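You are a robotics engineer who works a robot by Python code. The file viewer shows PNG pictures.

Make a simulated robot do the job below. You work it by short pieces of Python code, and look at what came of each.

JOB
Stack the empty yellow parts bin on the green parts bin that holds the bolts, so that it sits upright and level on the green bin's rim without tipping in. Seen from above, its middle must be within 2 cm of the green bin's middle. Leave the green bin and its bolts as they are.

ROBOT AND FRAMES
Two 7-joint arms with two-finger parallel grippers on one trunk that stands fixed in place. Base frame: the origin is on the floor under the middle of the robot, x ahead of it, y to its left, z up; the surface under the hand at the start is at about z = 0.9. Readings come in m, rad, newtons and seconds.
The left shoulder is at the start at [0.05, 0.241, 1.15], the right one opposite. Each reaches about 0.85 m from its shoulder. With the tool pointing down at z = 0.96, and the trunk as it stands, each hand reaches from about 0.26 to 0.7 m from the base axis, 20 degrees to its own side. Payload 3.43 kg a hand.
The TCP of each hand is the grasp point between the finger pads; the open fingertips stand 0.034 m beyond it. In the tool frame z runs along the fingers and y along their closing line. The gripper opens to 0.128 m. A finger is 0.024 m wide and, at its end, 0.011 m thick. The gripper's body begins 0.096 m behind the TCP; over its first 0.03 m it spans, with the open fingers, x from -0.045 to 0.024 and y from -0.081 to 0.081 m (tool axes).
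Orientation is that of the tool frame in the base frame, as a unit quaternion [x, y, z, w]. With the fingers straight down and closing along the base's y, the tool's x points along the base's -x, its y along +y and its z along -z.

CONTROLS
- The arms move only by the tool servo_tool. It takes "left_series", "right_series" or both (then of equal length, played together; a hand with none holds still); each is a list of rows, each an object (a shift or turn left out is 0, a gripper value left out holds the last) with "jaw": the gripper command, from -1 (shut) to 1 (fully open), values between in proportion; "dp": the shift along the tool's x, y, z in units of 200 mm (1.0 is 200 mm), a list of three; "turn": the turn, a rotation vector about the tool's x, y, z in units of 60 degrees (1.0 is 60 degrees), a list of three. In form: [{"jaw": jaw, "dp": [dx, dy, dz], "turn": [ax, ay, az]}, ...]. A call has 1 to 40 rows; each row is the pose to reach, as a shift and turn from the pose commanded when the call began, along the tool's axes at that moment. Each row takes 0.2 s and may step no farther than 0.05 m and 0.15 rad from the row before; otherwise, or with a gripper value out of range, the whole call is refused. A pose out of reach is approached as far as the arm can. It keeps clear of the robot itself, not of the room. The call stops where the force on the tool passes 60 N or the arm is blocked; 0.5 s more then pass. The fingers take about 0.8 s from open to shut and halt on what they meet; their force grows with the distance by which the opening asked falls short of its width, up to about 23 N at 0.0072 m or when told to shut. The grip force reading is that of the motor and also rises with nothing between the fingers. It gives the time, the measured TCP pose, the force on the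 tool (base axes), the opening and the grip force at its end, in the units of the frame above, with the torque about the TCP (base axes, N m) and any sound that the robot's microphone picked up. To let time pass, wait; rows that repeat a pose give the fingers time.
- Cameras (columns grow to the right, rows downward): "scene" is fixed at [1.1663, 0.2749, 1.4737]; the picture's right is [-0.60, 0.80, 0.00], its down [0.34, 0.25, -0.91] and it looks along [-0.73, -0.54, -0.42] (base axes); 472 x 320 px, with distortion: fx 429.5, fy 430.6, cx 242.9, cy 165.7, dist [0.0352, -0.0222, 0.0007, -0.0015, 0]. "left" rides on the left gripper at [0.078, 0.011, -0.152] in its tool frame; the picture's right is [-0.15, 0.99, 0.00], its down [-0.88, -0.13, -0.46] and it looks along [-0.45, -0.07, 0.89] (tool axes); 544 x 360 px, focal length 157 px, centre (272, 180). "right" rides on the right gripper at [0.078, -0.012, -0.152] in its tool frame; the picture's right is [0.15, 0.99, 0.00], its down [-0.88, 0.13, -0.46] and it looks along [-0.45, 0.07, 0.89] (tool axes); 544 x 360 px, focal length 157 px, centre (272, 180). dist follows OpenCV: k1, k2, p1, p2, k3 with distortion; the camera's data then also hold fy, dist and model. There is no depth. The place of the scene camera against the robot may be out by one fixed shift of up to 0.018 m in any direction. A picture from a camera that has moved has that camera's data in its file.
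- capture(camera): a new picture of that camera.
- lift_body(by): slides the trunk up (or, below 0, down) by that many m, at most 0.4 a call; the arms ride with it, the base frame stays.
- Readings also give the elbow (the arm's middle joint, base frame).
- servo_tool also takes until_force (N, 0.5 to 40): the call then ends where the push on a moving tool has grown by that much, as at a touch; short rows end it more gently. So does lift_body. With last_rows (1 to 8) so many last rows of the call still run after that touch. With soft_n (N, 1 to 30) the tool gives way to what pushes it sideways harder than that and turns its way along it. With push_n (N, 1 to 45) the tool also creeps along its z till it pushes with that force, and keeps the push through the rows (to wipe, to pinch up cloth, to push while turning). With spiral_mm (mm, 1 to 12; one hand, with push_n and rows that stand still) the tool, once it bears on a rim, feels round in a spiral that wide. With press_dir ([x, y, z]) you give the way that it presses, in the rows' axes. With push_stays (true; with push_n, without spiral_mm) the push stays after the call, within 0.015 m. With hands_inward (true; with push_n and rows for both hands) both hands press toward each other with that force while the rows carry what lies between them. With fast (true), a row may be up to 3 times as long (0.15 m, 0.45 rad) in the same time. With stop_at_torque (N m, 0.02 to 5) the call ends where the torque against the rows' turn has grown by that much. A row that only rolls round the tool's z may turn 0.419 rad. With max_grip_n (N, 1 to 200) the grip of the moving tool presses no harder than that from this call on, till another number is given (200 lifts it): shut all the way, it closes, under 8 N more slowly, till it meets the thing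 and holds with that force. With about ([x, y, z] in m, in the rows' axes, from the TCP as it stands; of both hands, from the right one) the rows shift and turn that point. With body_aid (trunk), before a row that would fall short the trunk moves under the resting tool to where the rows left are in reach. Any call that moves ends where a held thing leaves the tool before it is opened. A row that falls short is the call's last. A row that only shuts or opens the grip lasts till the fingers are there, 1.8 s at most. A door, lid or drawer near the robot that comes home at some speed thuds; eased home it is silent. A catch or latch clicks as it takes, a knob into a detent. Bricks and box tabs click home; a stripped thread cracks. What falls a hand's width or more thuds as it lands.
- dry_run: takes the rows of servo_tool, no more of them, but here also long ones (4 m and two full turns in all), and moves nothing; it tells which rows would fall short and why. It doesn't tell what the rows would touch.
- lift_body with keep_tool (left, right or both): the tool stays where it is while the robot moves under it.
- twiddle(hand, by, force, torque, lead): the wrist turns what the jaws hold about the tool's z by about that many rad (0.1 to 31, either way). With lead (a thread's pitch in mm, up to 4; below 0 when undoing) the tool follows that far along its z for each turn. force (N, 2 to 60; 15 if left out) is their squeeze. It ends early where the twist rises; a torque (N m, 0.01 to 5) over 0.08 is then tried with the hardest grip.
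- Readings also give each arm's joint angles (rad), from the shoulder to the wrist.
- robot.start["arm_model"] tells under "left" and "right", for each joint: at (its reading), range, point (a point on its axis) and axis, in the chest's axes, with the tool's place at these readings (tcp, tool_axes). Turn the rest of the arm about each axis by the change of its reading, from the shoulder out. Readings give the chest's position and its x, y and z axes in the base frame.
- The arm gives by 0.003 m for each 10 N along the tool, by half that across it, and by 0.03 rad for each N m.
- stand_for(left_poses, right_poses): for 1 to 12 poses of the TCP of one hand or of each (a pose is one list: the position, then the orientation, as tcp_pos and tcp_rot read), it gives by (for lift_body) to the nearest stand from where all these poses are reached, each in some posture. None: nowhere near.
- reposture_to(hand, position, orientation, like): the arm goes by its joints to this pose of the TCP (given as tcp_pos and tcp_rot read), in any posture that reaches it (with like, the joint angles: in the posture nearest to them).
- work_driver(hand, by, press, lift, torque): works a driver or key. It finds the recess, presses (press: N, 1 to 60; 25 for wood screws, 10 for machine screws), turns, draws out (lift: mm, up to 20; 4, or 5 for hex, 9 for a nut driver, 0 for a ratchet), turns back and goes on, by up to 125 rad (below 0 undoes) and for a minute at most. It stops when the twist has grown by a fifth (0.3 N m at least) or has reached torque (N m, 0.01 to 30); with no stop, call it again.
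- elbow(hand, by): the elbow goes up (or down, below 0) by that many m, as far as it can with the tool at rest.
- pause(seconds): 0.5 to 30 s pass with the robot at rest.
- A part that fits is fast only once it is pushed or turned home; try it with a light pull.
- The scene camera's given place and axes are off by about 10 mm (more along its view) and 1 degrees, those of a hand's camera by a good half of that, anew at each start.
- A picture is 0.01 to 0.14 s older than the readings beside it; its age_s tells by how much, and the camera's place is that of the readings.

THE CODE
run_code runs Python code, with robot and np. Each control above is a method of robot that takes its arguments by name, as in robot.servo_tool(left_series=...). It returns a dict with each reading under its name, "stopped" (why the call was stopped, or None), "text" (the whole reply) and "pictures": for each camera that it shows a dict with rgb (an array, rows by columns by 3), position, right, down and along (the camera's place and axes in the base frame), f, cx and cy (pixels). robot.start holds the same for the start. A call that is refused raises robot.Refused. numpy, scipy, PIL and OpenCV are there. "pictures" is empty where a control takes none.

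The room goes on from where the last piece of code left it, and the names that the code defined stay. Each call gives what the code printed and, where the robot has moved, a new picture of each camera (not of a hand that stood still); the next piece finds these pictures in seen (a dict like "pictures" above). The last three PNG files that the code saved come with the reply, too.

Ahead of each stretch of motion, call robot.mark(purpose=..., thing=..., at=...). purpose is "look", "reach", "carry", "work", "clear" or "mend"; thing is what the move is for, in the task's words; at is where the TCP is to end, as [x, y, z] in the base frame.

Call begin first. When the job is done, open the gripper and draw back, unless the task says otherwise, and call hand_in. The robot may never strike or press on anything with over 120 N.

Request:
begin()

```text
The code runs in /workdir/runs/start0.
time_s: 0.0
left_tcp_pos: [0.3727, -0.0146, 1.2252]
left_tcp_rot: [-0.001, 1.0, 0.0, -0.001]
left_ft_force: [-0.1, -0.5, 0.2]
left_moment: [-0.02, -0.02, 0.02]
left_opening: 0.1279
left_finger_force: 0.1
left_joint angles: [2.189, 0.084, -1.342, 1.26, -1.021, 1.979, -1.775]
left_elbow: [0.3004, 0.2482, 1.333]
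right_tcp_pos: [0.3278, -0.4871, 1.3195]
right_tcp_rot: [0.0, 1.0, -0.001, 0.0]
right_ft_force: [-0.7, -0.1, 0.9]
right_moment: [0.0, 0.01, 0.0]
right_opening: 0.1279
right_finger_force: 0.1
right_joint angles: [2.585, -0.045, 1.651, 1.038, -2.517, -2.011, -1.18]
right_elbow: [0.2171, -0.2458, 1.4129]
trunk travel left (down, up): [-0.321, 0.08]
chest position: [-0.0007, 0.0004, 1.1503]
chest axes: [[1.0, -0.0002, 0.0], [0.0002, 1.0, 0.0], [0.0, 0.0, 1.0]]
at 0 s; pictures: scene, right, left
```

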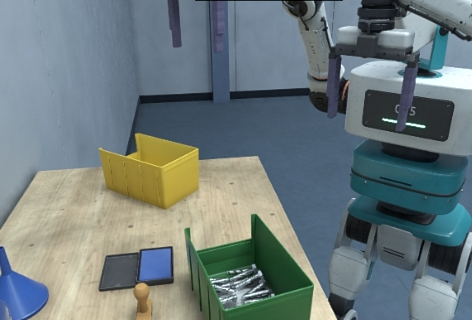

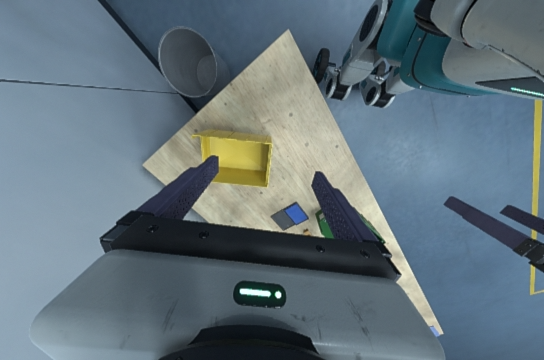

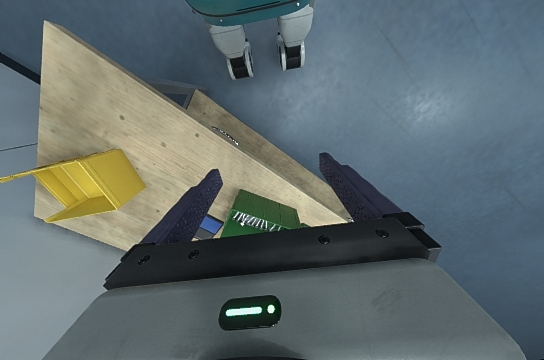

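```python
from PIL import Image
import cv2
P=robot.start['pictures']
for k,v in P.items():
    print(k,{a:(b if a!='rgb' else b.shape) for a,b in v.items()})
def up(p,name,box=None,s=3):
    im=Image.fromarray(p['rgb'])
    if box: im=im.crop(box)
    im=im.resize((im.width*s,im.height*s),Image.BICUBIC); im.save(name)
up(P['scene'],'s.png'); up(P['right'],'r.png'); up(P['left'],'l.png')
print({k:v for k,v in robot.start.items() if k not in('pictures','text')})
```

```text
scene {'position': array([1.1663, 0.2749, 1.4737]), 'right': array([-0.5968,  0.8024,  0.    ]), 'down': array([ 0.3351,  0.2492, -0.9086]), 'along': array([-0.7291, -0.5422, -0.4177]), 'f': 429.5, 'cx': 242.9, 'cy': 165.7, 'fy': 430.6, 'dist': array([ 0.0352, -0.0222,  0.0007, -0.0015,  0.    ]), 'model': 'radial', 'age_s': 0.121, 'rgb': (320, 472, 3)}
right {'position': array([ 0.2507, -0.4994,  1.4708]), 'right': array([-0.1484,  0.9889, -0.0012]), 'down': array([0.8803, 0.1325, 0.4555]), 'along': array([ 0.4506,  0.0666, -0.8902]), 'f': 156.6, 'cx': 272.0, 'cy': 180.0, 'age_s': 0.022, 'rgb': (360, 544, 3)}
left {'position': array([ 0.2964, -0.0023,  1.3786]), 'right': array([ 0.1451,  0.9894, -0.0028]), 'down': array([ 0.8808, -0.1279,  0.456 ]), 'along': array([ 0.4508, -0.0686, -0.89  ]), 'f': 156.6, 'cx': 272.0, 'cy': 180.0, 'age_s': 0.031, 'rgb': (360, 544, 3)}
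{'stopped': None, 'time_s': 0.0, 'left_tcp_pos': [0.3727, -0.0146, 1.2252], 'left_tcp_rot': [-0.001, 1.0, 0.0, -0.001], 'left_ft_force': [-0.1, -0.5, 0.2], 'left_moment': [-0.02, -0.02, 0.02], 'left_opening': 0.1279, 'left_finger_force': 0.1, 'left_joint angles': [2.189, 0.084, -1.342, 1.26, -1.021, 1.979, -1.775], 'left_elbow': [0.3004, 0.2482, 1.333], 'right_tcp_pos': [0.3278, -0.4871, 1.3195], 'right_tcp_rot': [0.0, 1.0, -0.001, 0.0], 'right_ft_force': [-0.7, -0.1, 0.9], 'right_moment': [0.0, 0.01, 0.0], 'right_opening': 0.1279, 'right_finger_force': 0.1, 'right_joint angles': [2.585, -0.045, 1.651, 1.038, -2.517, -2.011, -1.18], 'right_elbow': [0.2171, -0.2458, 1.4129], 'trunk travel left (down, up)': [-0.321, 0.08], 'chest position': [-0.0007, 0.0004, 1.1503], 'chest axes': [[1.0, -0.0002, 0.0], [0.0002, 1.0, 0.0], [0.0, 0.0, 1.0]], 'arm_model': {'left': {'at': [2.18917, 0.08465, -1.34268, 1.25943, -1.02189, 1.97868, -1.7757], 'range': [[-1.15192, 2.96706], [-0.40143, 2.56563], [-2.56563, 2.56563], [0.03491, 2.51327], [-2.86234, 2.86234], [-2.00713, 2.00713], [-3.00197, 3.00197]], 'point': [[0.05, 0.1768, 0.0], [0.05, 0.2412, 0.0], [0.1255, 0.249, 0.0537], [0.3004, 0.2479, 0.1837], [0.3343, 0.1693, 0.2315], [0.3726, -0.0139, 0.3126], [0.3726, -0.014, 0.2576]], 'axis': [[0.0, -1.0, 0.0], [-0.5797, 0.0, 0.8148], [-0.8119, -0.0845, -0.5777], [0.5803, -0.2253, -0.7826], [-0.1878, 0.8981, -0.3978], [0.9788, 0.2048, 0.0001], [-0.0003, 0.0011, 1.0]], 'slides': [False, False, False, False, False, False, False], 'tcp': [0.3727, -0.0142, 0.0766], 'tool_axes': [[-1.0, -0.0013, -0.0003], [-0.0013, 1.0, -0.0011], [0.0003, -0.0011, -1.0]]}, 'right': {'at': [2.58553, -0.04485, 1.65056, 1.03899, -2.51659, -2.0101, -1.17932], 'range': [[-1.15192, 2.96706], [-0.40143, 2.56563], [-2.56563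, 2.56563], [0.03491, 2.51327], [-2.86234, 2.86234], [-2.00713, 2.00713], [-3.00197, 3.00197]], 'point': [[0.05, -0.1767, 0.0], [0.05, -0.2411, 0.0], [0.099, -0.237, 0.0789], [0.2153, -0.2471, 0.263], [0.2567, -0.3165, 0.3186], [0.3273, -0.4869, 0.4056], [0.3273, -0.487, 0.3506]], 'axis': [[0.0, -1.0, 0.0], [0.8493, 0.0, -0.5278], [0.5273, 0.0449, 0.8485], [0.8448, 0.0795, -0.5292], [0.346, -0.8356, 0.4268], [-0.9239, -0.3826, 0.0001], [0.0006, -0.0016, -1.0]], 'slides': [False, False, False, False, False, False, False], 'tcp': [0.3274, -0.4873, 0.1696], 'tool_axes': [[-1.0, -0.0011, -0.0006], [-0.0011, 1.0, -0.0016], [0.0006, -0.0016, -1.0]]}}}
at 0 s; pictures: s.png, r.png, l.png
```

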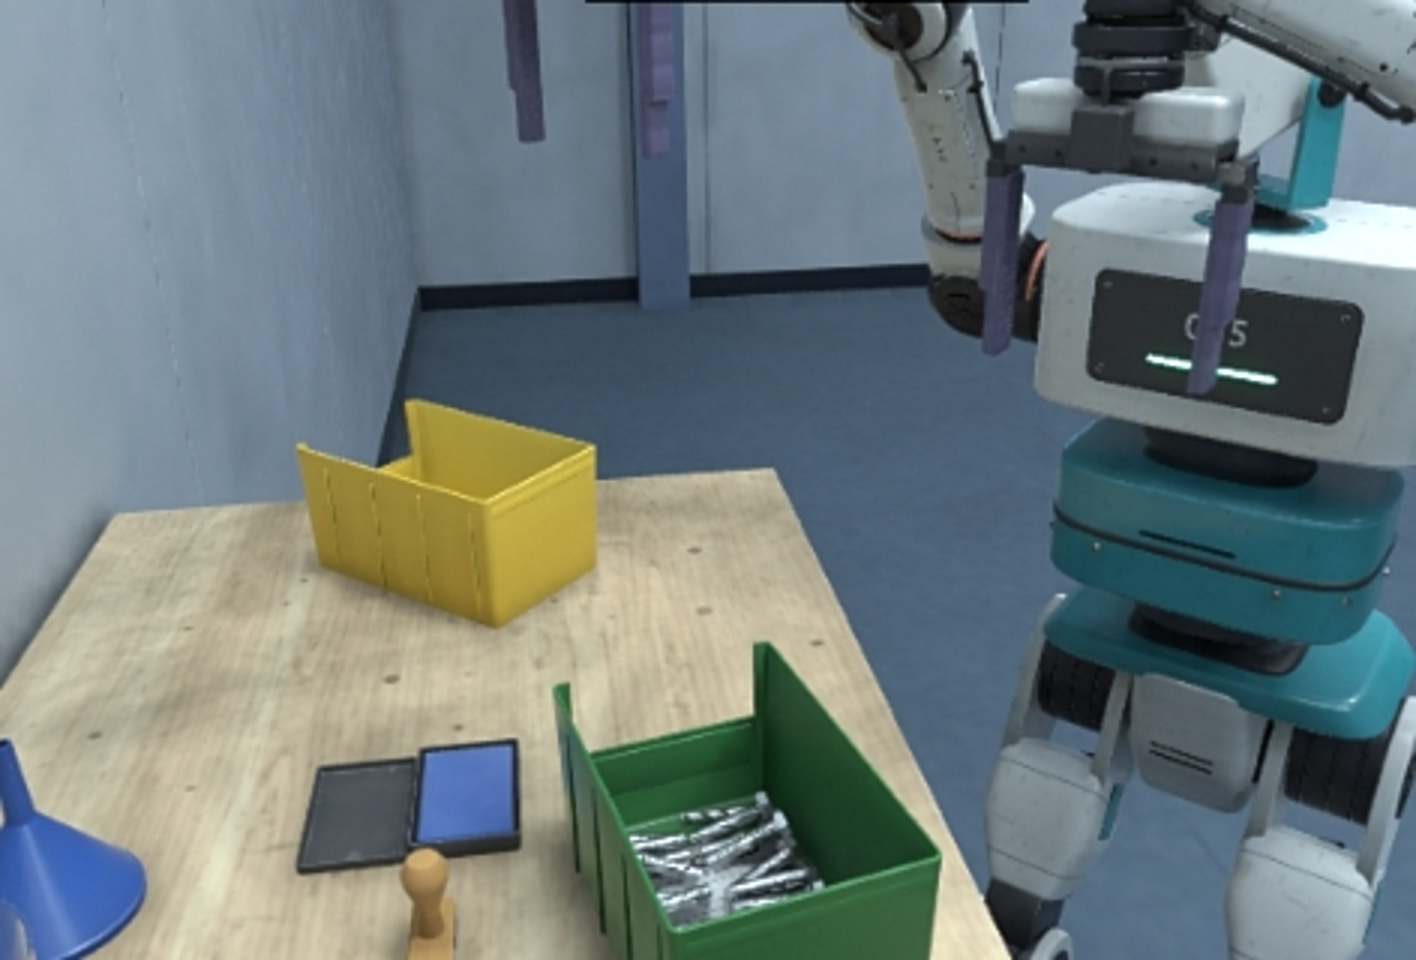

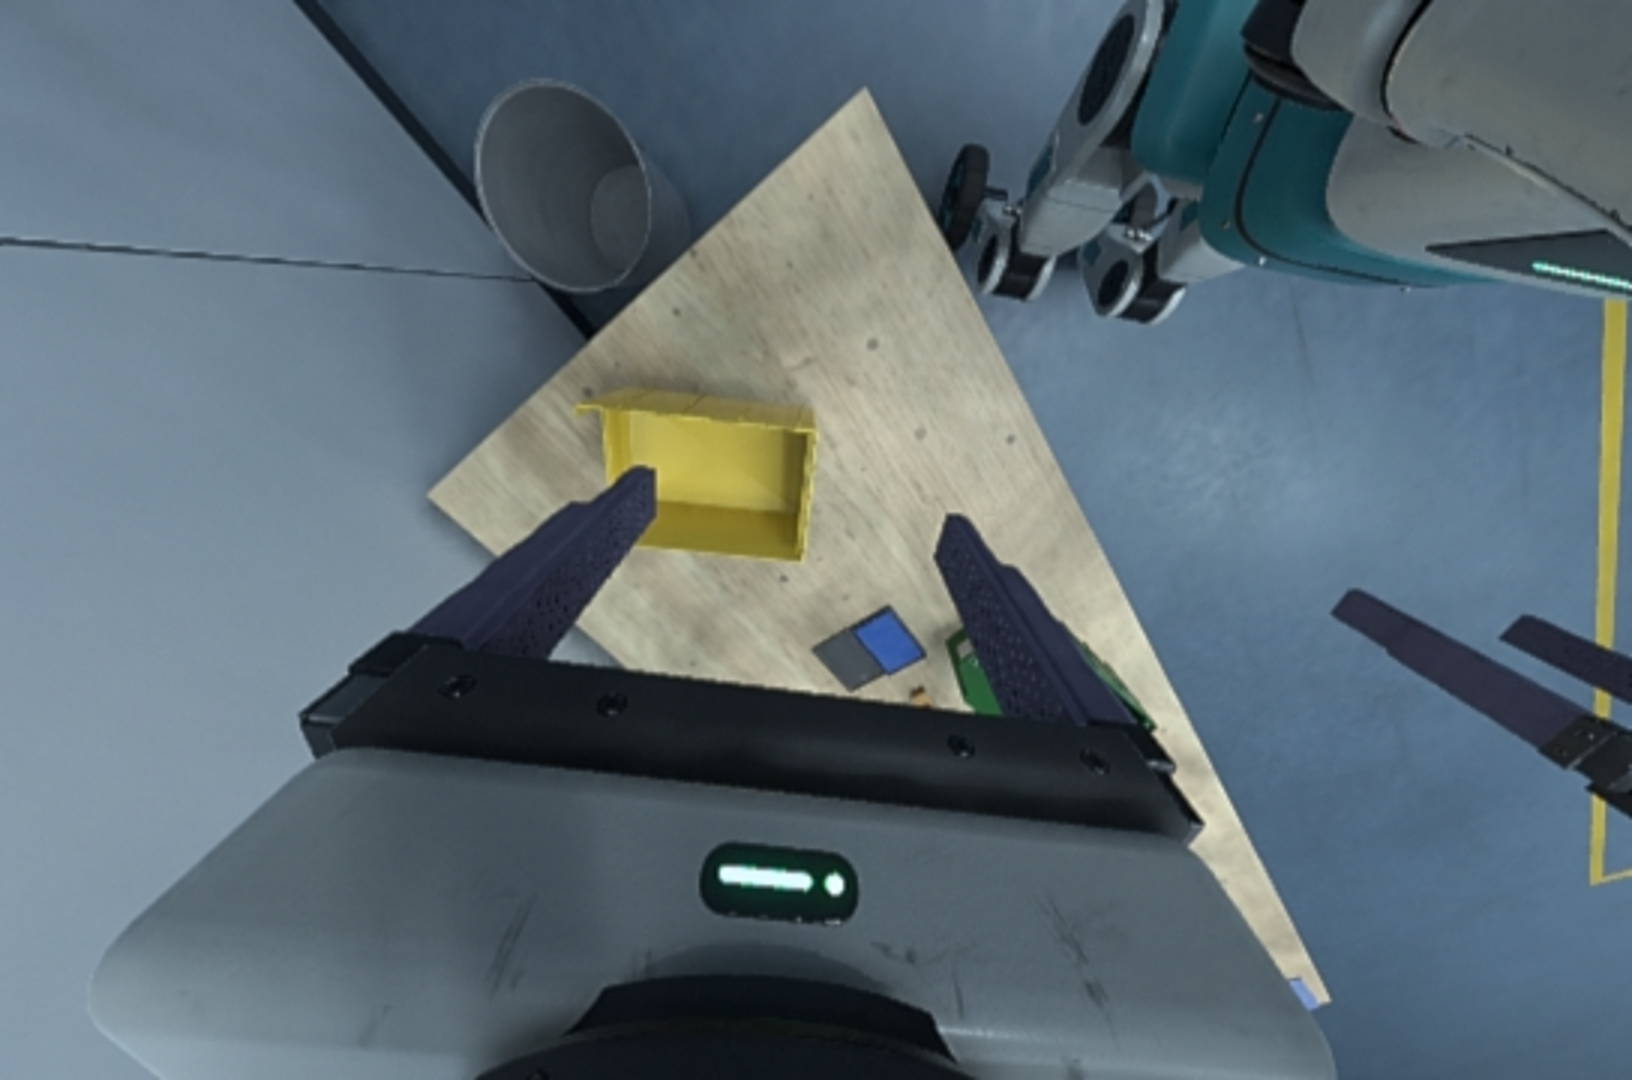

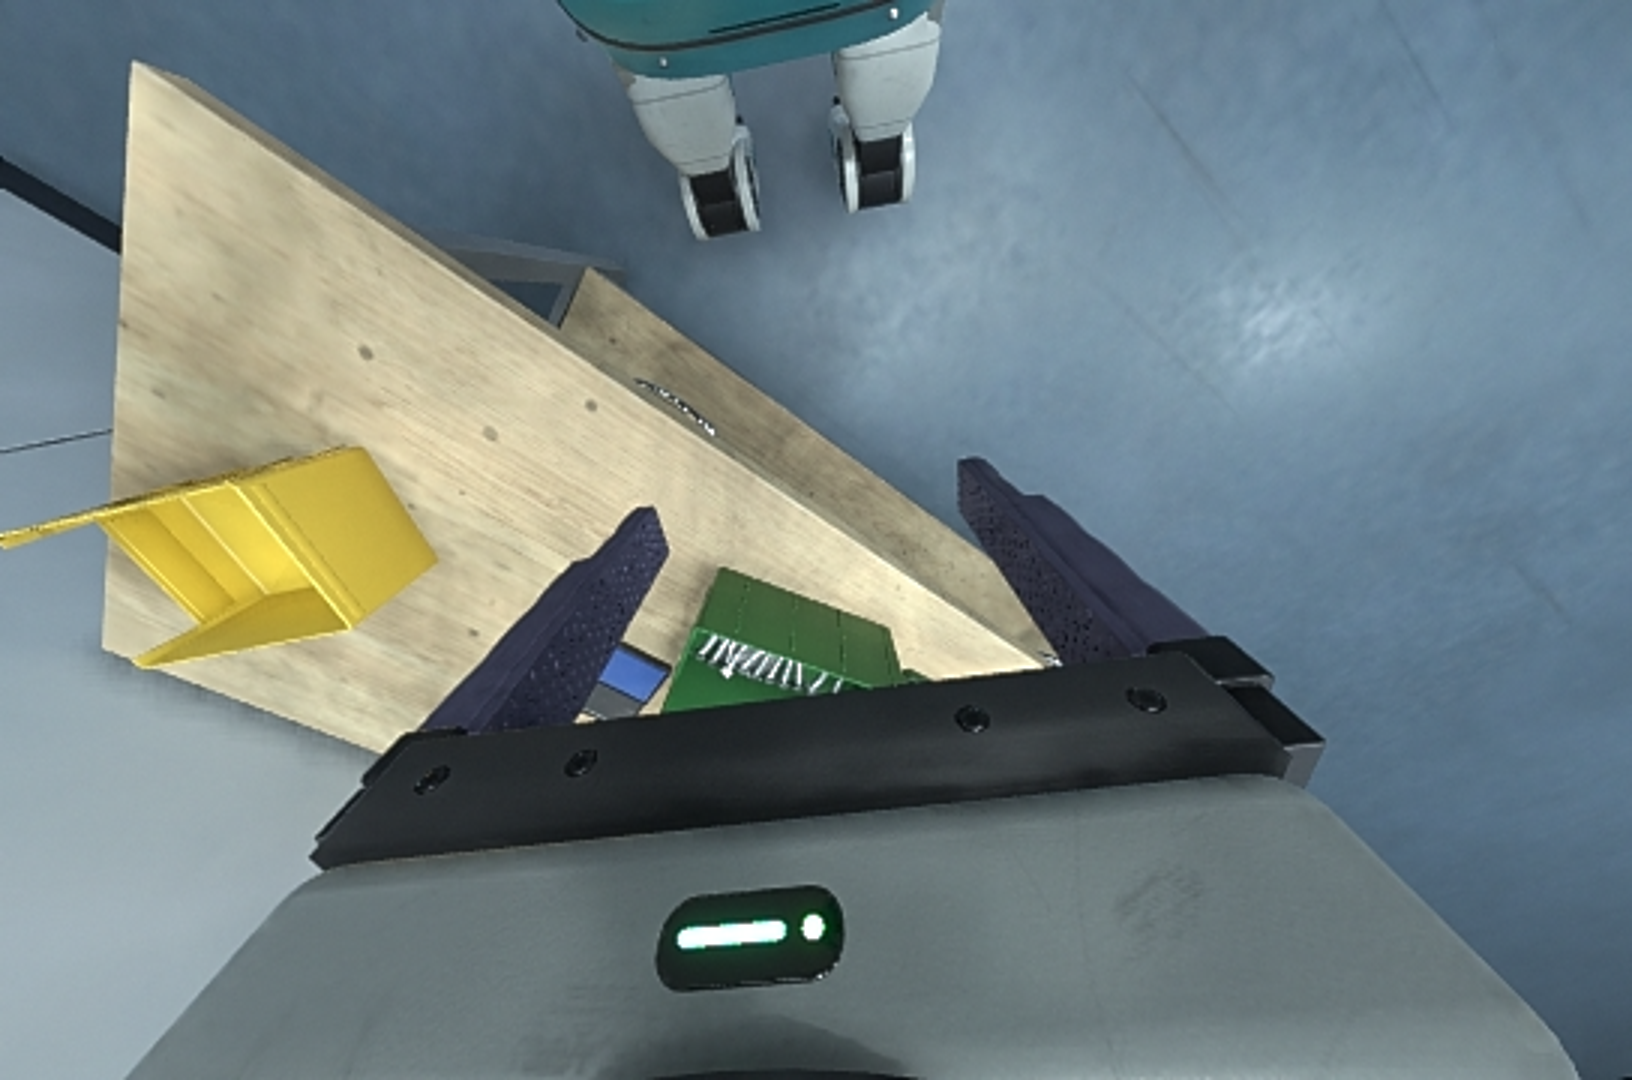

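```python
from PIL import ImageDraw
def crop(p,name,box,s=8,grid=10,pts=None,lines=None):
    im=Image.fromarray(p['rgb']).crop(box)
    im=im.resize((im.width*s,im.height*s),Image.BICUBIC)
    d=ImageDraw.Draw(im)
    # pixel-centre convention: pixel index u has centre at (u+0.5)*s
    X=lambda u:(u+0.5-box[0])*s
    Y=lambda v:(v+0.5-box[1])*s
    if grid:
        for u in range((box[0]//grid+1)*grid,box[2],grid):
            d.line([(X(u),0),(X(u),8)],fill=(255,0,0)); d.text((X(u)+2,8),str(u),fill=(255,0,0))
            for v in range((box[1]//grid+1)*grid,box[3],grid):
                d.ellipse([X(u)-1,Y(v)-1,X(u)+1,Y(v)+1],fill=(255,0,0))
        for v in range((box[1]//grid+1)*grid,box[3],grid):
            d.line([(0,Y(v)),(8,Y(v))],fill=(255,0,0)); d.text((10,Y(v)-5),str(v),fill=(255,0,0))
    if pts is not None:
        for (u,v) in pts: d.ellipse([X(u)-3,Y(v)-3,X(u)+3,Y(v)+3],outline=(255,0,255))
    if lines is not None:
        for a,b in lines: d.line([(X(a[0]),Y(a[1])),(X(b[0]),Y(b[1]))],fill=(255,0,255))
    im.save(name)
crop(P['scene'],'a.png',(90,120,210,220),10)
crop(P['scene'],'b.png',(170,200,330,320),8)
crop(P['right'],'c.png',(180,115,290,200),11)
```

```text
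at 0 s; pictures: a.png, b.png, c.png
```

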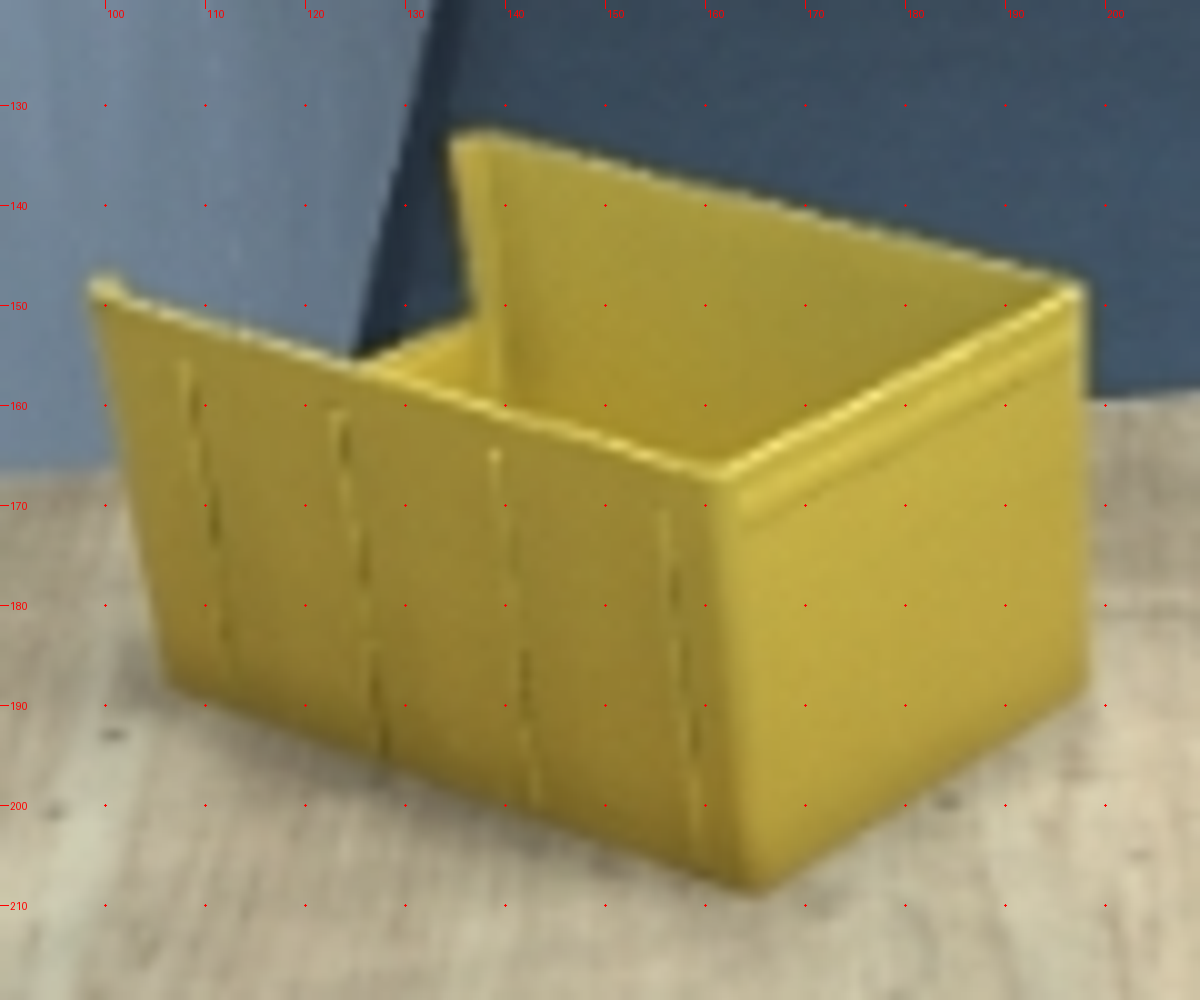

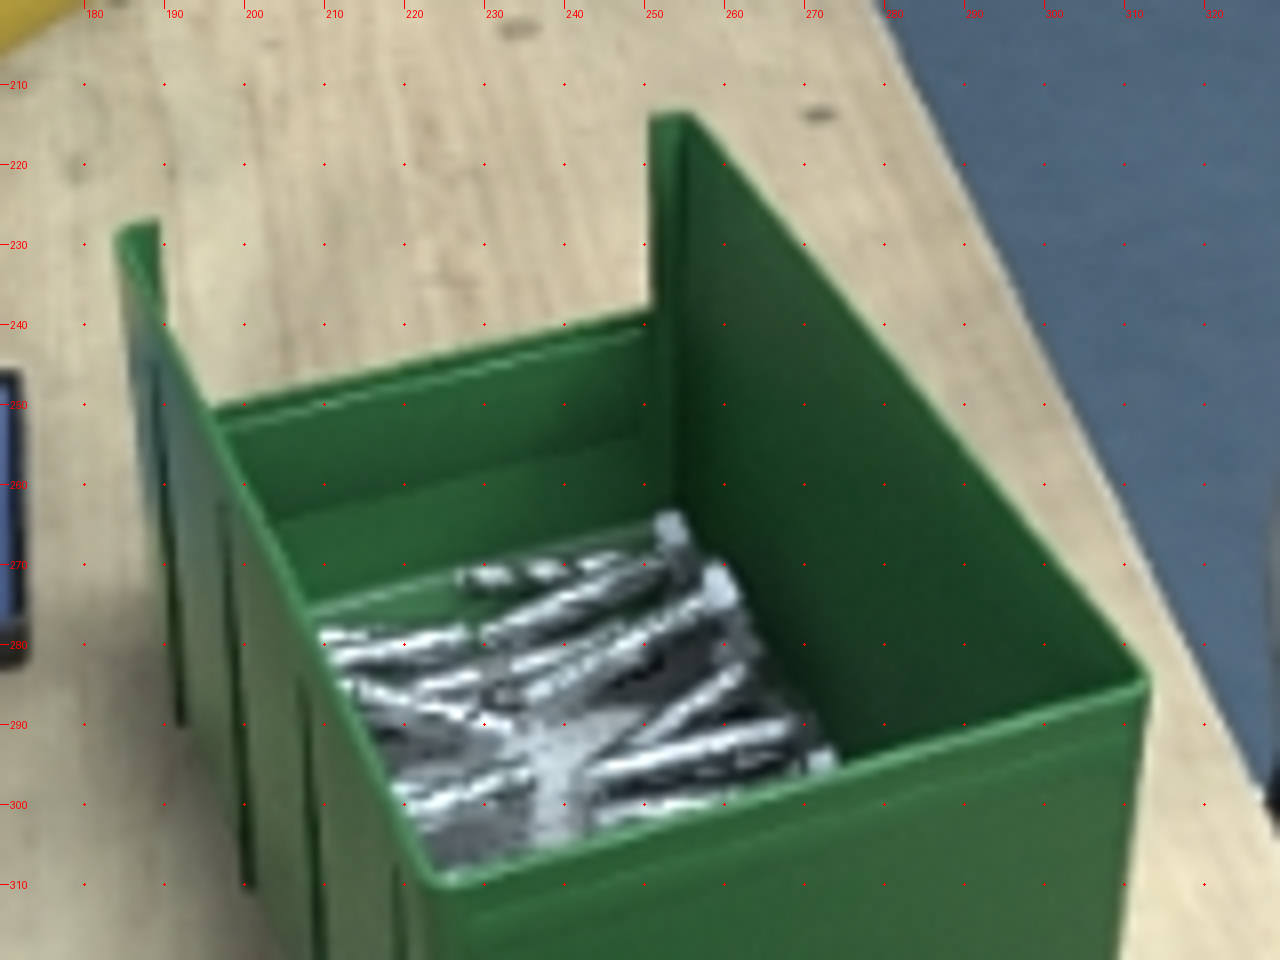

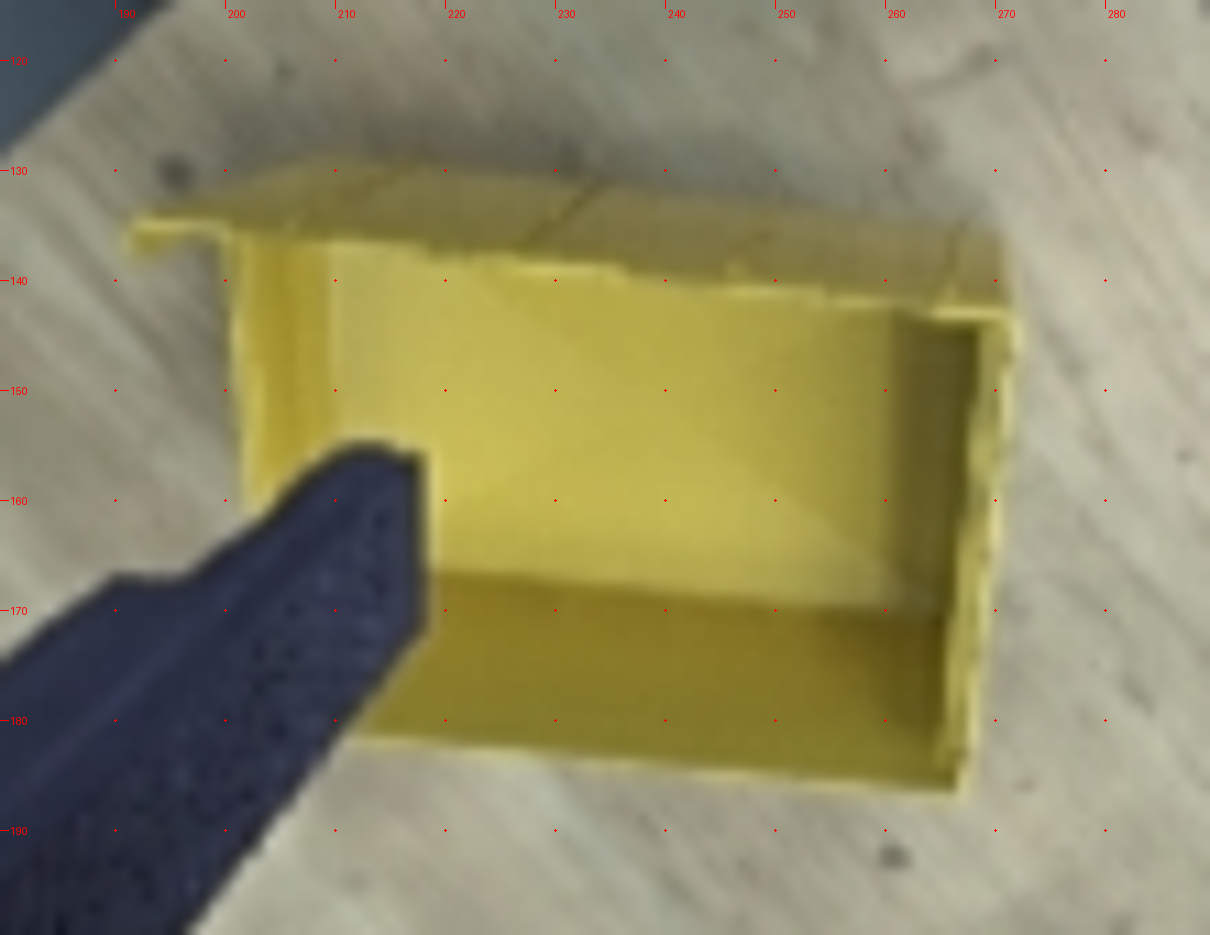

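```python
crop(P['left'],'a.png',(0,135,160,235),8)
crop(P['left'],'b.png',(190,175,360,250),8)
crop(P['right'],'c.png',(260,185,400,255),9)
```

```text
at 0 s; pictures: a.png, b.png, c.png
```

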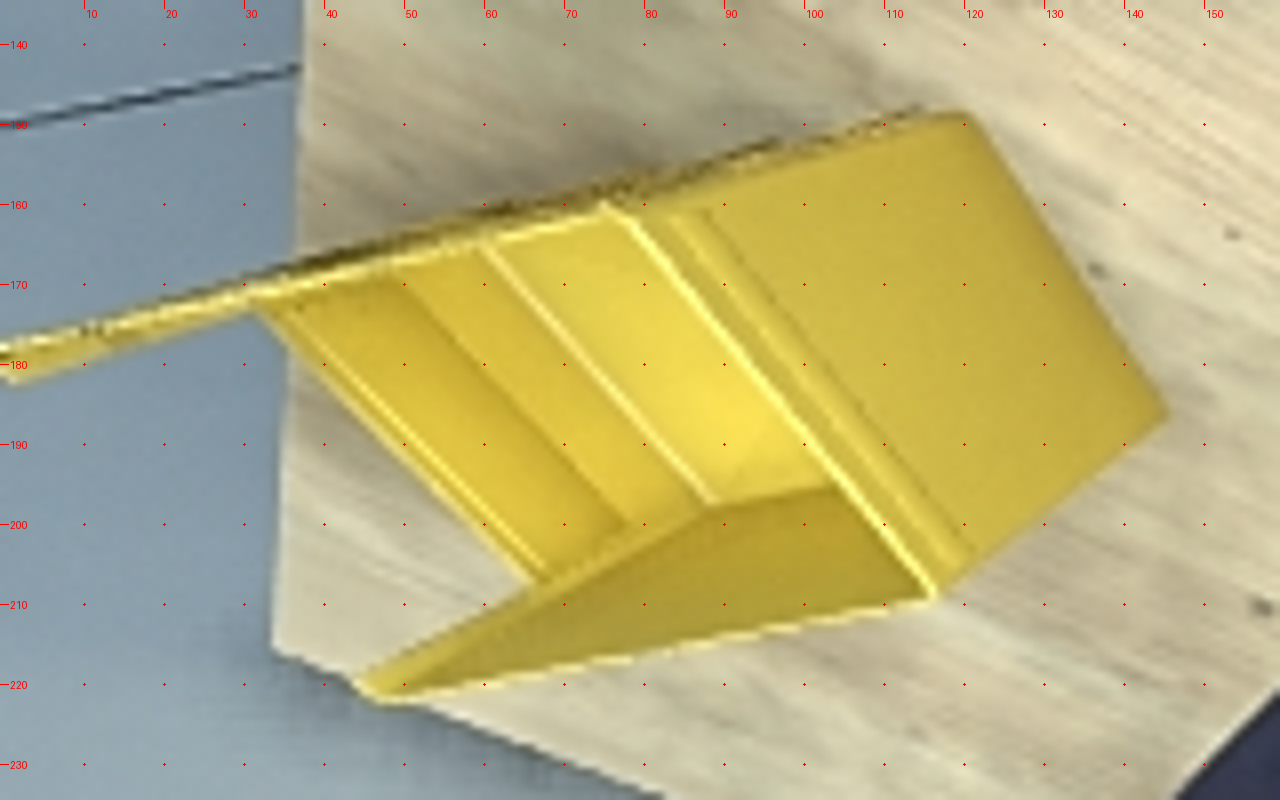

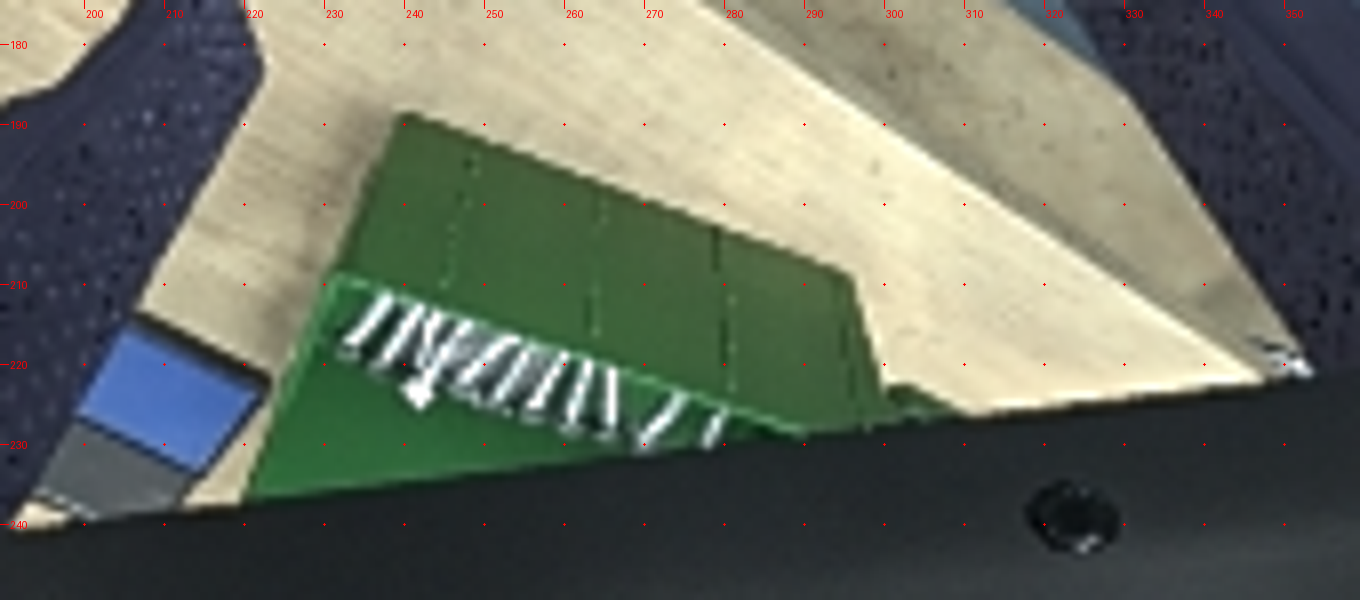

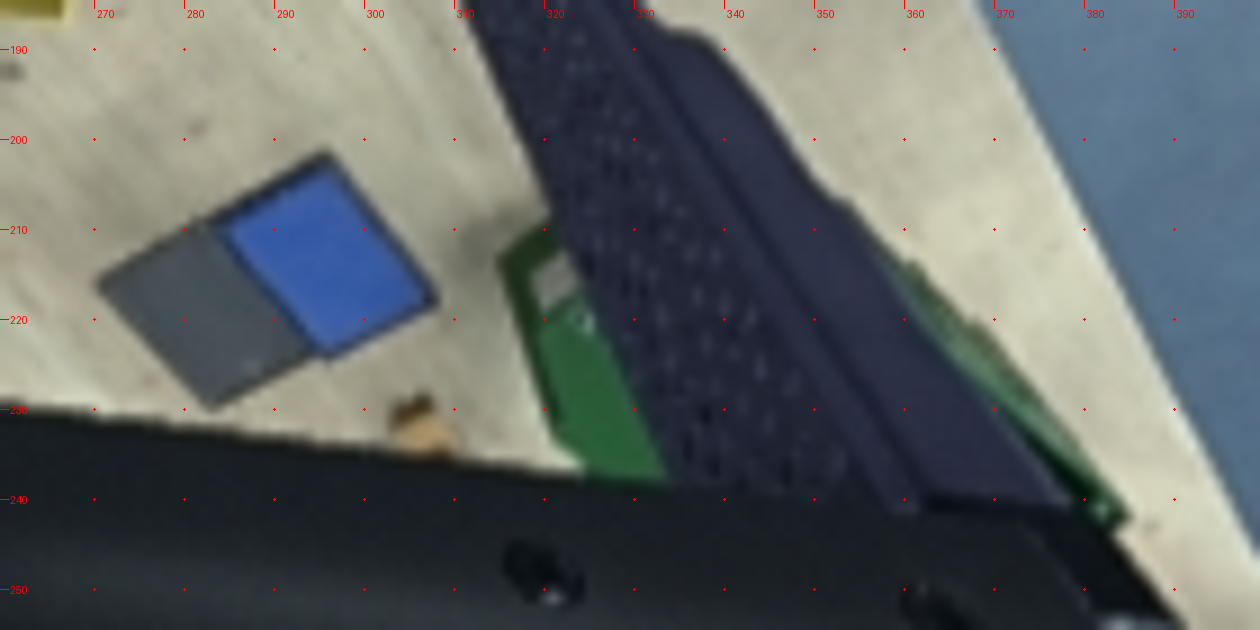

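```python
from scipy.spatial.transform import Rotation as Rot
from scipy.optimize import least_squares
def camR(p):
    M=np.array([p['right'],p['down'],p['along']],float).T
    u,s,vt=np.linalg.svd(M); return u@vt
def proj(p,X,d=np.zeros(6)):
    R0=camR(p); R=R0@Rot.from_rotvec(d[3:]).as_matrix(); c=np.array(p['position'])+R0@d[:3]
    Y=(np.atleast_2d(X)-c)@R
    x=Y[:,0]/Y[:,2]; y=Y[:,1]/Y[:,2]
    if 'dist' in p:
        k1,k2,p1,p2,k3=p['dist']; r2=x*x+y*y; rad=1+k1*r2+k2*r2**2+k3*r2**3
        x,y=x*rad+2*p1*x*y+p2*(r2+2*x*x), y*rad+p1*(r2+2*y*y)+2*p2*x*y
    return np.stack([p['f']*x+p['cx']-0.5,p.get('fy',p['f'])*y+p['cy']-0.5],1)
def ray(p,uv,d=np.zeros(6)):
    R0=camR(p); R=R0@Rot.from_rotvec(d[3:]).as_matrix(); c=np.array(p['position'])+R0@d[:3]
    K=np.array([[p['f'],0,p['cx']-0.5],[0,p.get('fy',p['f']),p['cy']-0.5],[0,0,1]])
    xy=cv2.undistortPoints(np.array([[uv]],float),K,np.array(p.get('dist',np.zeros(5)),float))[0,0]
    v=R@np.array([xy[0],xy[1],1]); return c,v/np.linalg.norm(v)
def onz(p,uv,z,d=np.zeros(6)):
    c,v=ray(p,uv,d); return c+v*(z-c[2])/v[2]
t3=lambda u,v:(u/3-0.5,v/3-0.5)
tabobs={'c1':{'scene':t3(774,468),'right':t3(866,88),'left':t3(134,61)},
'c2':{'scene':t3(113,514),'right':t3(428,494),'left':t3(103,647)},
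'k1':{'scene':t3(694,550),'right':t3(872,344),'left':t3(366,352)},
'k2':{'scene':t3(704,610),'right':t3(920,433),'left':t3(490,433)},
'k3':{'scene':t3(817,643),'right':t3(1010,439),'left':t3(591,405)},
'k4':{'scene':t3(391,679),'right':t3(783,578),'left':t3(473,632)}}
# bin frame: u toward the back wall, v = z x u (toward the robot)
SG={'A':(1,1),'B':(1,-1),'C':(-1,1),'D':(-1,-1)}
def corner(pose,dim,z0,n):
    su,sv=SG[n[0]]; L,W,H=dim; c,s=np.cos(pose[2]),np.sin(pose[2])
    return np.array([pose[0]+c*su*L/2-s*sv*W/2,pose[1]+s*su*L/2+c*sv*W/2,z0+(0 if len(n)>1 else H)])
yobs=[('A','scene',(198,148)),('A','right',(272,142.7)),('A','left',(75.5,160)),('B','scene',(162,167.5)),('B','right',(267,187)),('B','left',(116.7,209.3)),
('C','scene',(139,132.5)),('C','right',(191,134.5)),('D','scene',(98,148.5)),('D','left',(46.5,222.5)),
('A0','scene',(198.5,188.5)),('A0','right',(271,135)),('A0','left',(120.5,148.5)),('B0','scene',(165.5,209.5)),('B0','left',(145.5,186)),('D0','scene',(106,188)),('C0','right',(209,128.5))]
gobs=[('C','scene',(255.5,213.5)),('C','left',(231.5,208.5)),('D','scene',(183.7,228.5)),('A','scene',(313.5,284.5)),('A','right',(385,242)),('B','scene',(224,310.9)),
('C0','left',(239.5,188.5)),('A0','left',(295.8,208.7)),('D0','right',(314.7,213.5))]
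cn=['scene','right','left']
def unpack(x):
    D={c:x[6*i:6*i+6] for i,c in enumerate(cn)}
    return D,x[18],x[19:22],x[22:25],x[25:28],x[28:31],x[31:].reshape(-1,2)
def res(x):
    D,z0,yp,yd,gp,gd,T=unpack(x); r=[]
    for c in cn:
        k=1 if c=='scene' else 0.55
        r+=list(D[c][:3]/(0.008*k))+list(D[c][3:]/(0.012*k))
    for i,(n,o) in enumerate(tabobs.items()):
        for c,uv in o.items(): r+=list((proj(P[c],[*T[i],z0],D[c])[0]-uv)/0.6)
    for n,c,uv in yobs: r+=list((proj(P[c],corner(yp,yd,z0,n),D[c])[0]-uv)/0.7)
    for n,c,uv in gobs: r+=list((proj(P[c],corner(gp,gd,z0,n),D[c])[0]-uv)/0.7)
    return np.array(r)
x0=np.r_[np.zeros(18),0.9,0.45,-0.55,1.57,0.2,0.14,0.12,0.6,-0.05,0.8,0.2,0.14,0.12,np.array([onz(P['right'],o['right'],0.9)[:2] for o in tabobs.values()]).ravel()]
s=least_squares(res,x0,loss='soft_l1')
np.set_printoptions(precision=4,suppress=True,linewidth=150)
for a in unpack(s.x): print(a)
print(np.round(res(s.x),1))
print(np.sqrt(np.diag(np.linalg.inv(s.jac.T@s.jac)))[18:31])
D,z0,yp,yd,gp,gd,T=unpack(s.x)
for n in 'ABCD': print(n,corner(yp,yd,z0,n),corner(gp,gd,z0,n))
```

```text
{'scene': array([-0.0083,  0.0069,  0.003 ,  0.0051,  0.0029,  0.0083]), 'right': array([ 0.0018,  0.0003, -0.0067,  0.0017,  0.0019, -0.0181]), 'left': array([ 0.0002, -0.0001,  0.0019, -0.002 ,  0.0058,  0.0014])}
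0.8961723392893419
[ 0.4401 -0.593   1.6328]
[0.2289 0.1467 0.1251]
[ 0.6805 -0.0958  1.0088]
[0.2291 0.1468 0.1255]
[[ 0.0667 -0.4854]
 [ 0.5641 -0.9752]
 [ 0.2813 -0.4317]
 [ 0.3714 -0.3508]
 [ 0.3597 -0.2381]
 [ 0.6101 -0.4901]]
[-1.   0.9  0.4  0.4  0.2  0.7  0.4  0.1 -1.5  0.3  0.3 -2.7  0.  -0.   0.4 -0.3  0.9  0.2 -0.6 -0.2  0.2 -0.1  0.2 -0.1  0.9 -0.4 -0.2  1.6 -0.2
  0.6  0.1 -0.   0.2 -0.  -0.2  0.2  0.1  0.3  0.1  0.  -0.3  0.1  0.1  0.   0.3 -0.1 -0.3  0.3  0.3  0.1  0.1  0.3 -0.5  0.3 -0.1 -0.4 -0.9  0.6
  0.6  0.6 -0.9 -1.4 -0.3 -0.5 -1.3 -0.9 -1.7  0.1  1.1  0.3  1.1 -0.4  0.4 -1.3  2.2 -0.5  0.9 -0.5  0.1 -3.1 -0.2  1.   2.3  0.7 -1.3  1.  -1.5
 -1.1 -0.1  0.4 -0.1  1.9  0.3  0.7 -0.1  0.4  0.7 -0.1 -0.2 -0.7 -0.2 -1.4  1.  -0.3 -1.9 -0.3]
[0.0062 0.0044 0.0056 0.0081 0.003  0.002  0.0017 0.0049 0.0041 0.0079 0.0028 0.0019 0.0026]
A [ 0.3597 -0.4833  1.0213] [0.6794 0.0402 1.0216]
B [ 0.5062 -0.4742  1.0213] [ 0.8036 -0.038   1.0216]
C [ 0.3739 -0.7118  1.0213] [ 0.5574 -0.1537  1.0216]
D [ 0.5204 -0.7027  1.0213] [ 0.6816 -0.2319  1.0216]
at 0 s; pictures: none, as the robot has not moved
```

```python
def toolR(yaw,lean):
    u=np.array([np.cos(yaw),np.sin(yaw),0]); up_=np.array([0,0,1.])
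    z=np.sin(lean)*u-np.cos(lean)*up_; x=np.cos(lean)*u+np.sin(lean)*up_
    return Rot.from_matrix(np.array([x,np.cross(z,x),z]).T)
def binpt(pose,u,v,z):
    c,s=np.cos(pose[2]),np.sin(pose[2]); return np.array([pose[0]+c*u-s*v,pose[1]+s*u+c*v,z])
def row(p0,R0,p,R,jaw=None):
    r={'dp':list(map(float,R0.inv().apply(np.array(p)-p0)/0.2)),'turn':list(map(float,(R0.inv()*R).as_rotvec()/np.radians(60)))}
    if jaw is not None: r['jaw']=float(jaw)
    return r
cp=np.array(robot.start['right_tcp_pos']); cR=Rot.from_quat(robot.start['right_tcp_rot'])
for lean in (0,10,15,20):
    l=np.radians(lean)
    g=binpt(yp,0,0.072,1.0); Rg=toolR(yp[2],l); q=binpt(gp,0,0.072,1.125); Rq=toolR(gp[2],l)
    way=[(g-0.10*Rg.as_matrix()[:,2],Rg),(g,Rg),(g+[0,0,0.16],Rg),(q+[0,0,0.04],Rq),(q,Rq),(q-0.1*Rq.as_matrix()[:,2],Rq)]
    r=robot.dry_run(right_series=[row(cp,cR,p,R) for p,R in way])
    print(lean,r['text'])
    print(robot.stand_for(right_poses=[list(map(float,[*p,*R.as_quat()])) for p,R in way])['text'])
```

```text
0 right hand would fall short: row 4, 5, 6 (row 4: the arm would meet the robot's body; short by 0.391 m and 0.419 rad; no clear posture reaches the last pose from here; it does with the tool turned by [0.122, -0.506, 0.0] rad about the base axes; with body_aid the robot looks for a place from which the rows are in reach)
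by: None
10 right hand would fall short: row 4, 5, 6 (row 4: the arm would meet the robot's body; short by 0.319 m and 0.332 rad; the last pose is in reach with the trunk moved by 0.05 m; with body_aid the robot looks for a place from which the rows are in reach)
by: None
15 right hand would fall short: row 4, 5, 6 (row 4: the arm would meet the robot's body; short by 0.27 m and 0.279 rad; another posture of the arm reaches the last pose; with body_aid the robot looks for a place from which the rows are in reach)
by: None
20 right hand would fall short: row 4, 5, 6 (row 4: the arm would meet the robot's body; short by 0.236 m and 0.244 rad; another posture of the arm reaches the last pose; with body_aid the robot looks for a place from which the rows are in reach)
by: None
at 0 s; pictures: scene
```

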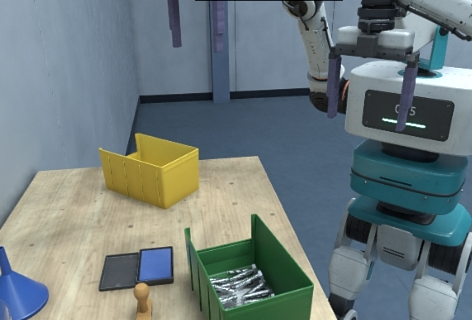

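```python
lp=np.array(robot.start['left_tcp_pos']); lR=Rot.from_quat(robot.start['left_tcp_rot'])
for lean in (15,25,30):
    l=np.radians(lean)
    g=binpt(yp,0,0.072,1.0); Rg=toolR(yp[2],l); q=binpt(gp,0,0.072,1.125); Rq=toolR(gp[2],l)
    way=[(g-0.10*Rg.as_matrix()[:,2],Rg),(g,Rg),(g+[0,0,0.16],Rg),(q+[0,0,0.04],Rq),(q,Rq),(q-0.08*Rq.as_matrix()[:,2],Rq)]
    r=robot.dry_run(right_series=[row(cp,cR,p,R) for p,R in way])
    print(lean,r['text'])
    r=robot.dry_run(right_series=[row(cp,cR,p,R) for p,R in way],left_series=[row(lp,lR,lp+[0,0.3,0],lR)]*len(way))
    print(lean,'left away',r['text'])
    for p,R in way: print('   ',p,robot.stand_for(right_poses=[list(map(float,[*p,*R.as_quat()]))])['text'])
print({k:v for k,v in r.items() if k!='pictures'})
```

```text
15 right hand would fall short: row 4, 5, 6 (row 4: the arm would meet the robot's body; short by 0.27 m and 0.279 rad; another posture of the arm reaches the last pose; with body_aid the robot looks for a place from which the rows are in reach)
15 left away right hand would fall short: row 4, 5, 6 (row 4: the arm would meet the robot's body; short by 0.27 m and 0.279 rad; another posture of the arm reaches the last pose; with body_aid the robot looks for a place from which the rows are in reach)
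    [ 0.3698 -0.6233  1.0966] by: 0.0
    [ 0.3682 -0.5974  1.    ] by: 0.0
    [ 0.3682 -0.5974  1.16  ] by: 0.0
    [ 0.6196 -0.0575  1.165 ] by: None
    [ 0.6196 -0.0575  1.125 ] by: None
    [ 0.6085 -0.075   1.2023] by: None
25 right hand would fall short: row 1, 3, 4, 5, 6 (row 1: joint 5, 6 at its end (1 is at the shoulder); short by 0.028 m and 0.14 rad; another posture of the arm reaches the last pose; with body_aid the robot looks for a place from which the rows are in reach)
25 left away right hand would fall short: row 1, 3, 4, 5, 6 (row 1: joint 5, 6 at its end (1 is at the shoulder); short by 0.028 m and 0.14 rad; another posture of the arm reaches the last pose; with body_aid the robot looks for a place from which the rows are in reach)
    [ 0.3708 -0.6396  1.0906] by: None
    [ 0.3682 -0.5974  1.    ] by: 0.0
    [ 0.3682 -0.5974  1.16  ] by: None
    [ 0.6196 -0.0575  1.165 ] by: 0.0
    [ 0.6196 -0.0575  1.125 ] by: 0.0
    [ 0.6016 -0.0861  1.1975] by: 0.0
30 right hand would fall short: row 1, 2, 3, 4, 5, 6 (row 1: joint 5, 6 at its end (1 is at the shoulder); short by 0.101 m and 0.559 rad; another posture of the arm reaches the last pose; with body_aid the robot looks for a place from which the rows are in reach)
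30 left away right hand would fall short: row 1, 2, 3, 4, 5, 6 (row 1: joint 5, 6 at its end (1 is at the shoulder); short by 0.101 m and 0.559 rad; another posture of the arm reaches the last pose; with body_aid the robot looks for a place from which the rows are in reach)
    [ 0.3713 -0.6474  1.0866] by: None
    [ 0.3682 -0.5974  1.    ] by: 0.0
    [ 0.3682 -0.5974  1.16  ] by: None
    [ 0.6196 -0.0575  1.165 ] by: 0.0
    [ 0.6196 -0.0575  1.125 ] by: 0.0
    [ 0.5983 -0.0913  1.1943] by: 0.0
{'stopped': None, 'text': 'right hand would fall short: row 1, 2, 3, 4, 5, 6 (row 1: joint 5, 6 at its end (1 is at the shoulder); short by 0.101 m and 0.559 rad; another posture of the arm reaches the last pose; with body_aid the robot looks for a place from which the rows are in reach)', 'right hand would fall short': 'row 1, 2, 3, 4, 5, 6 (row 1: joint 5, 6 at its end (1 is at the shoulder); short by 0.101 m and 0.559 rad; another posture of the arm reaches the last pose; with body_aid the robot looks for a place from which the rows are in reach)'}
at 0 s; pictures: scene
```

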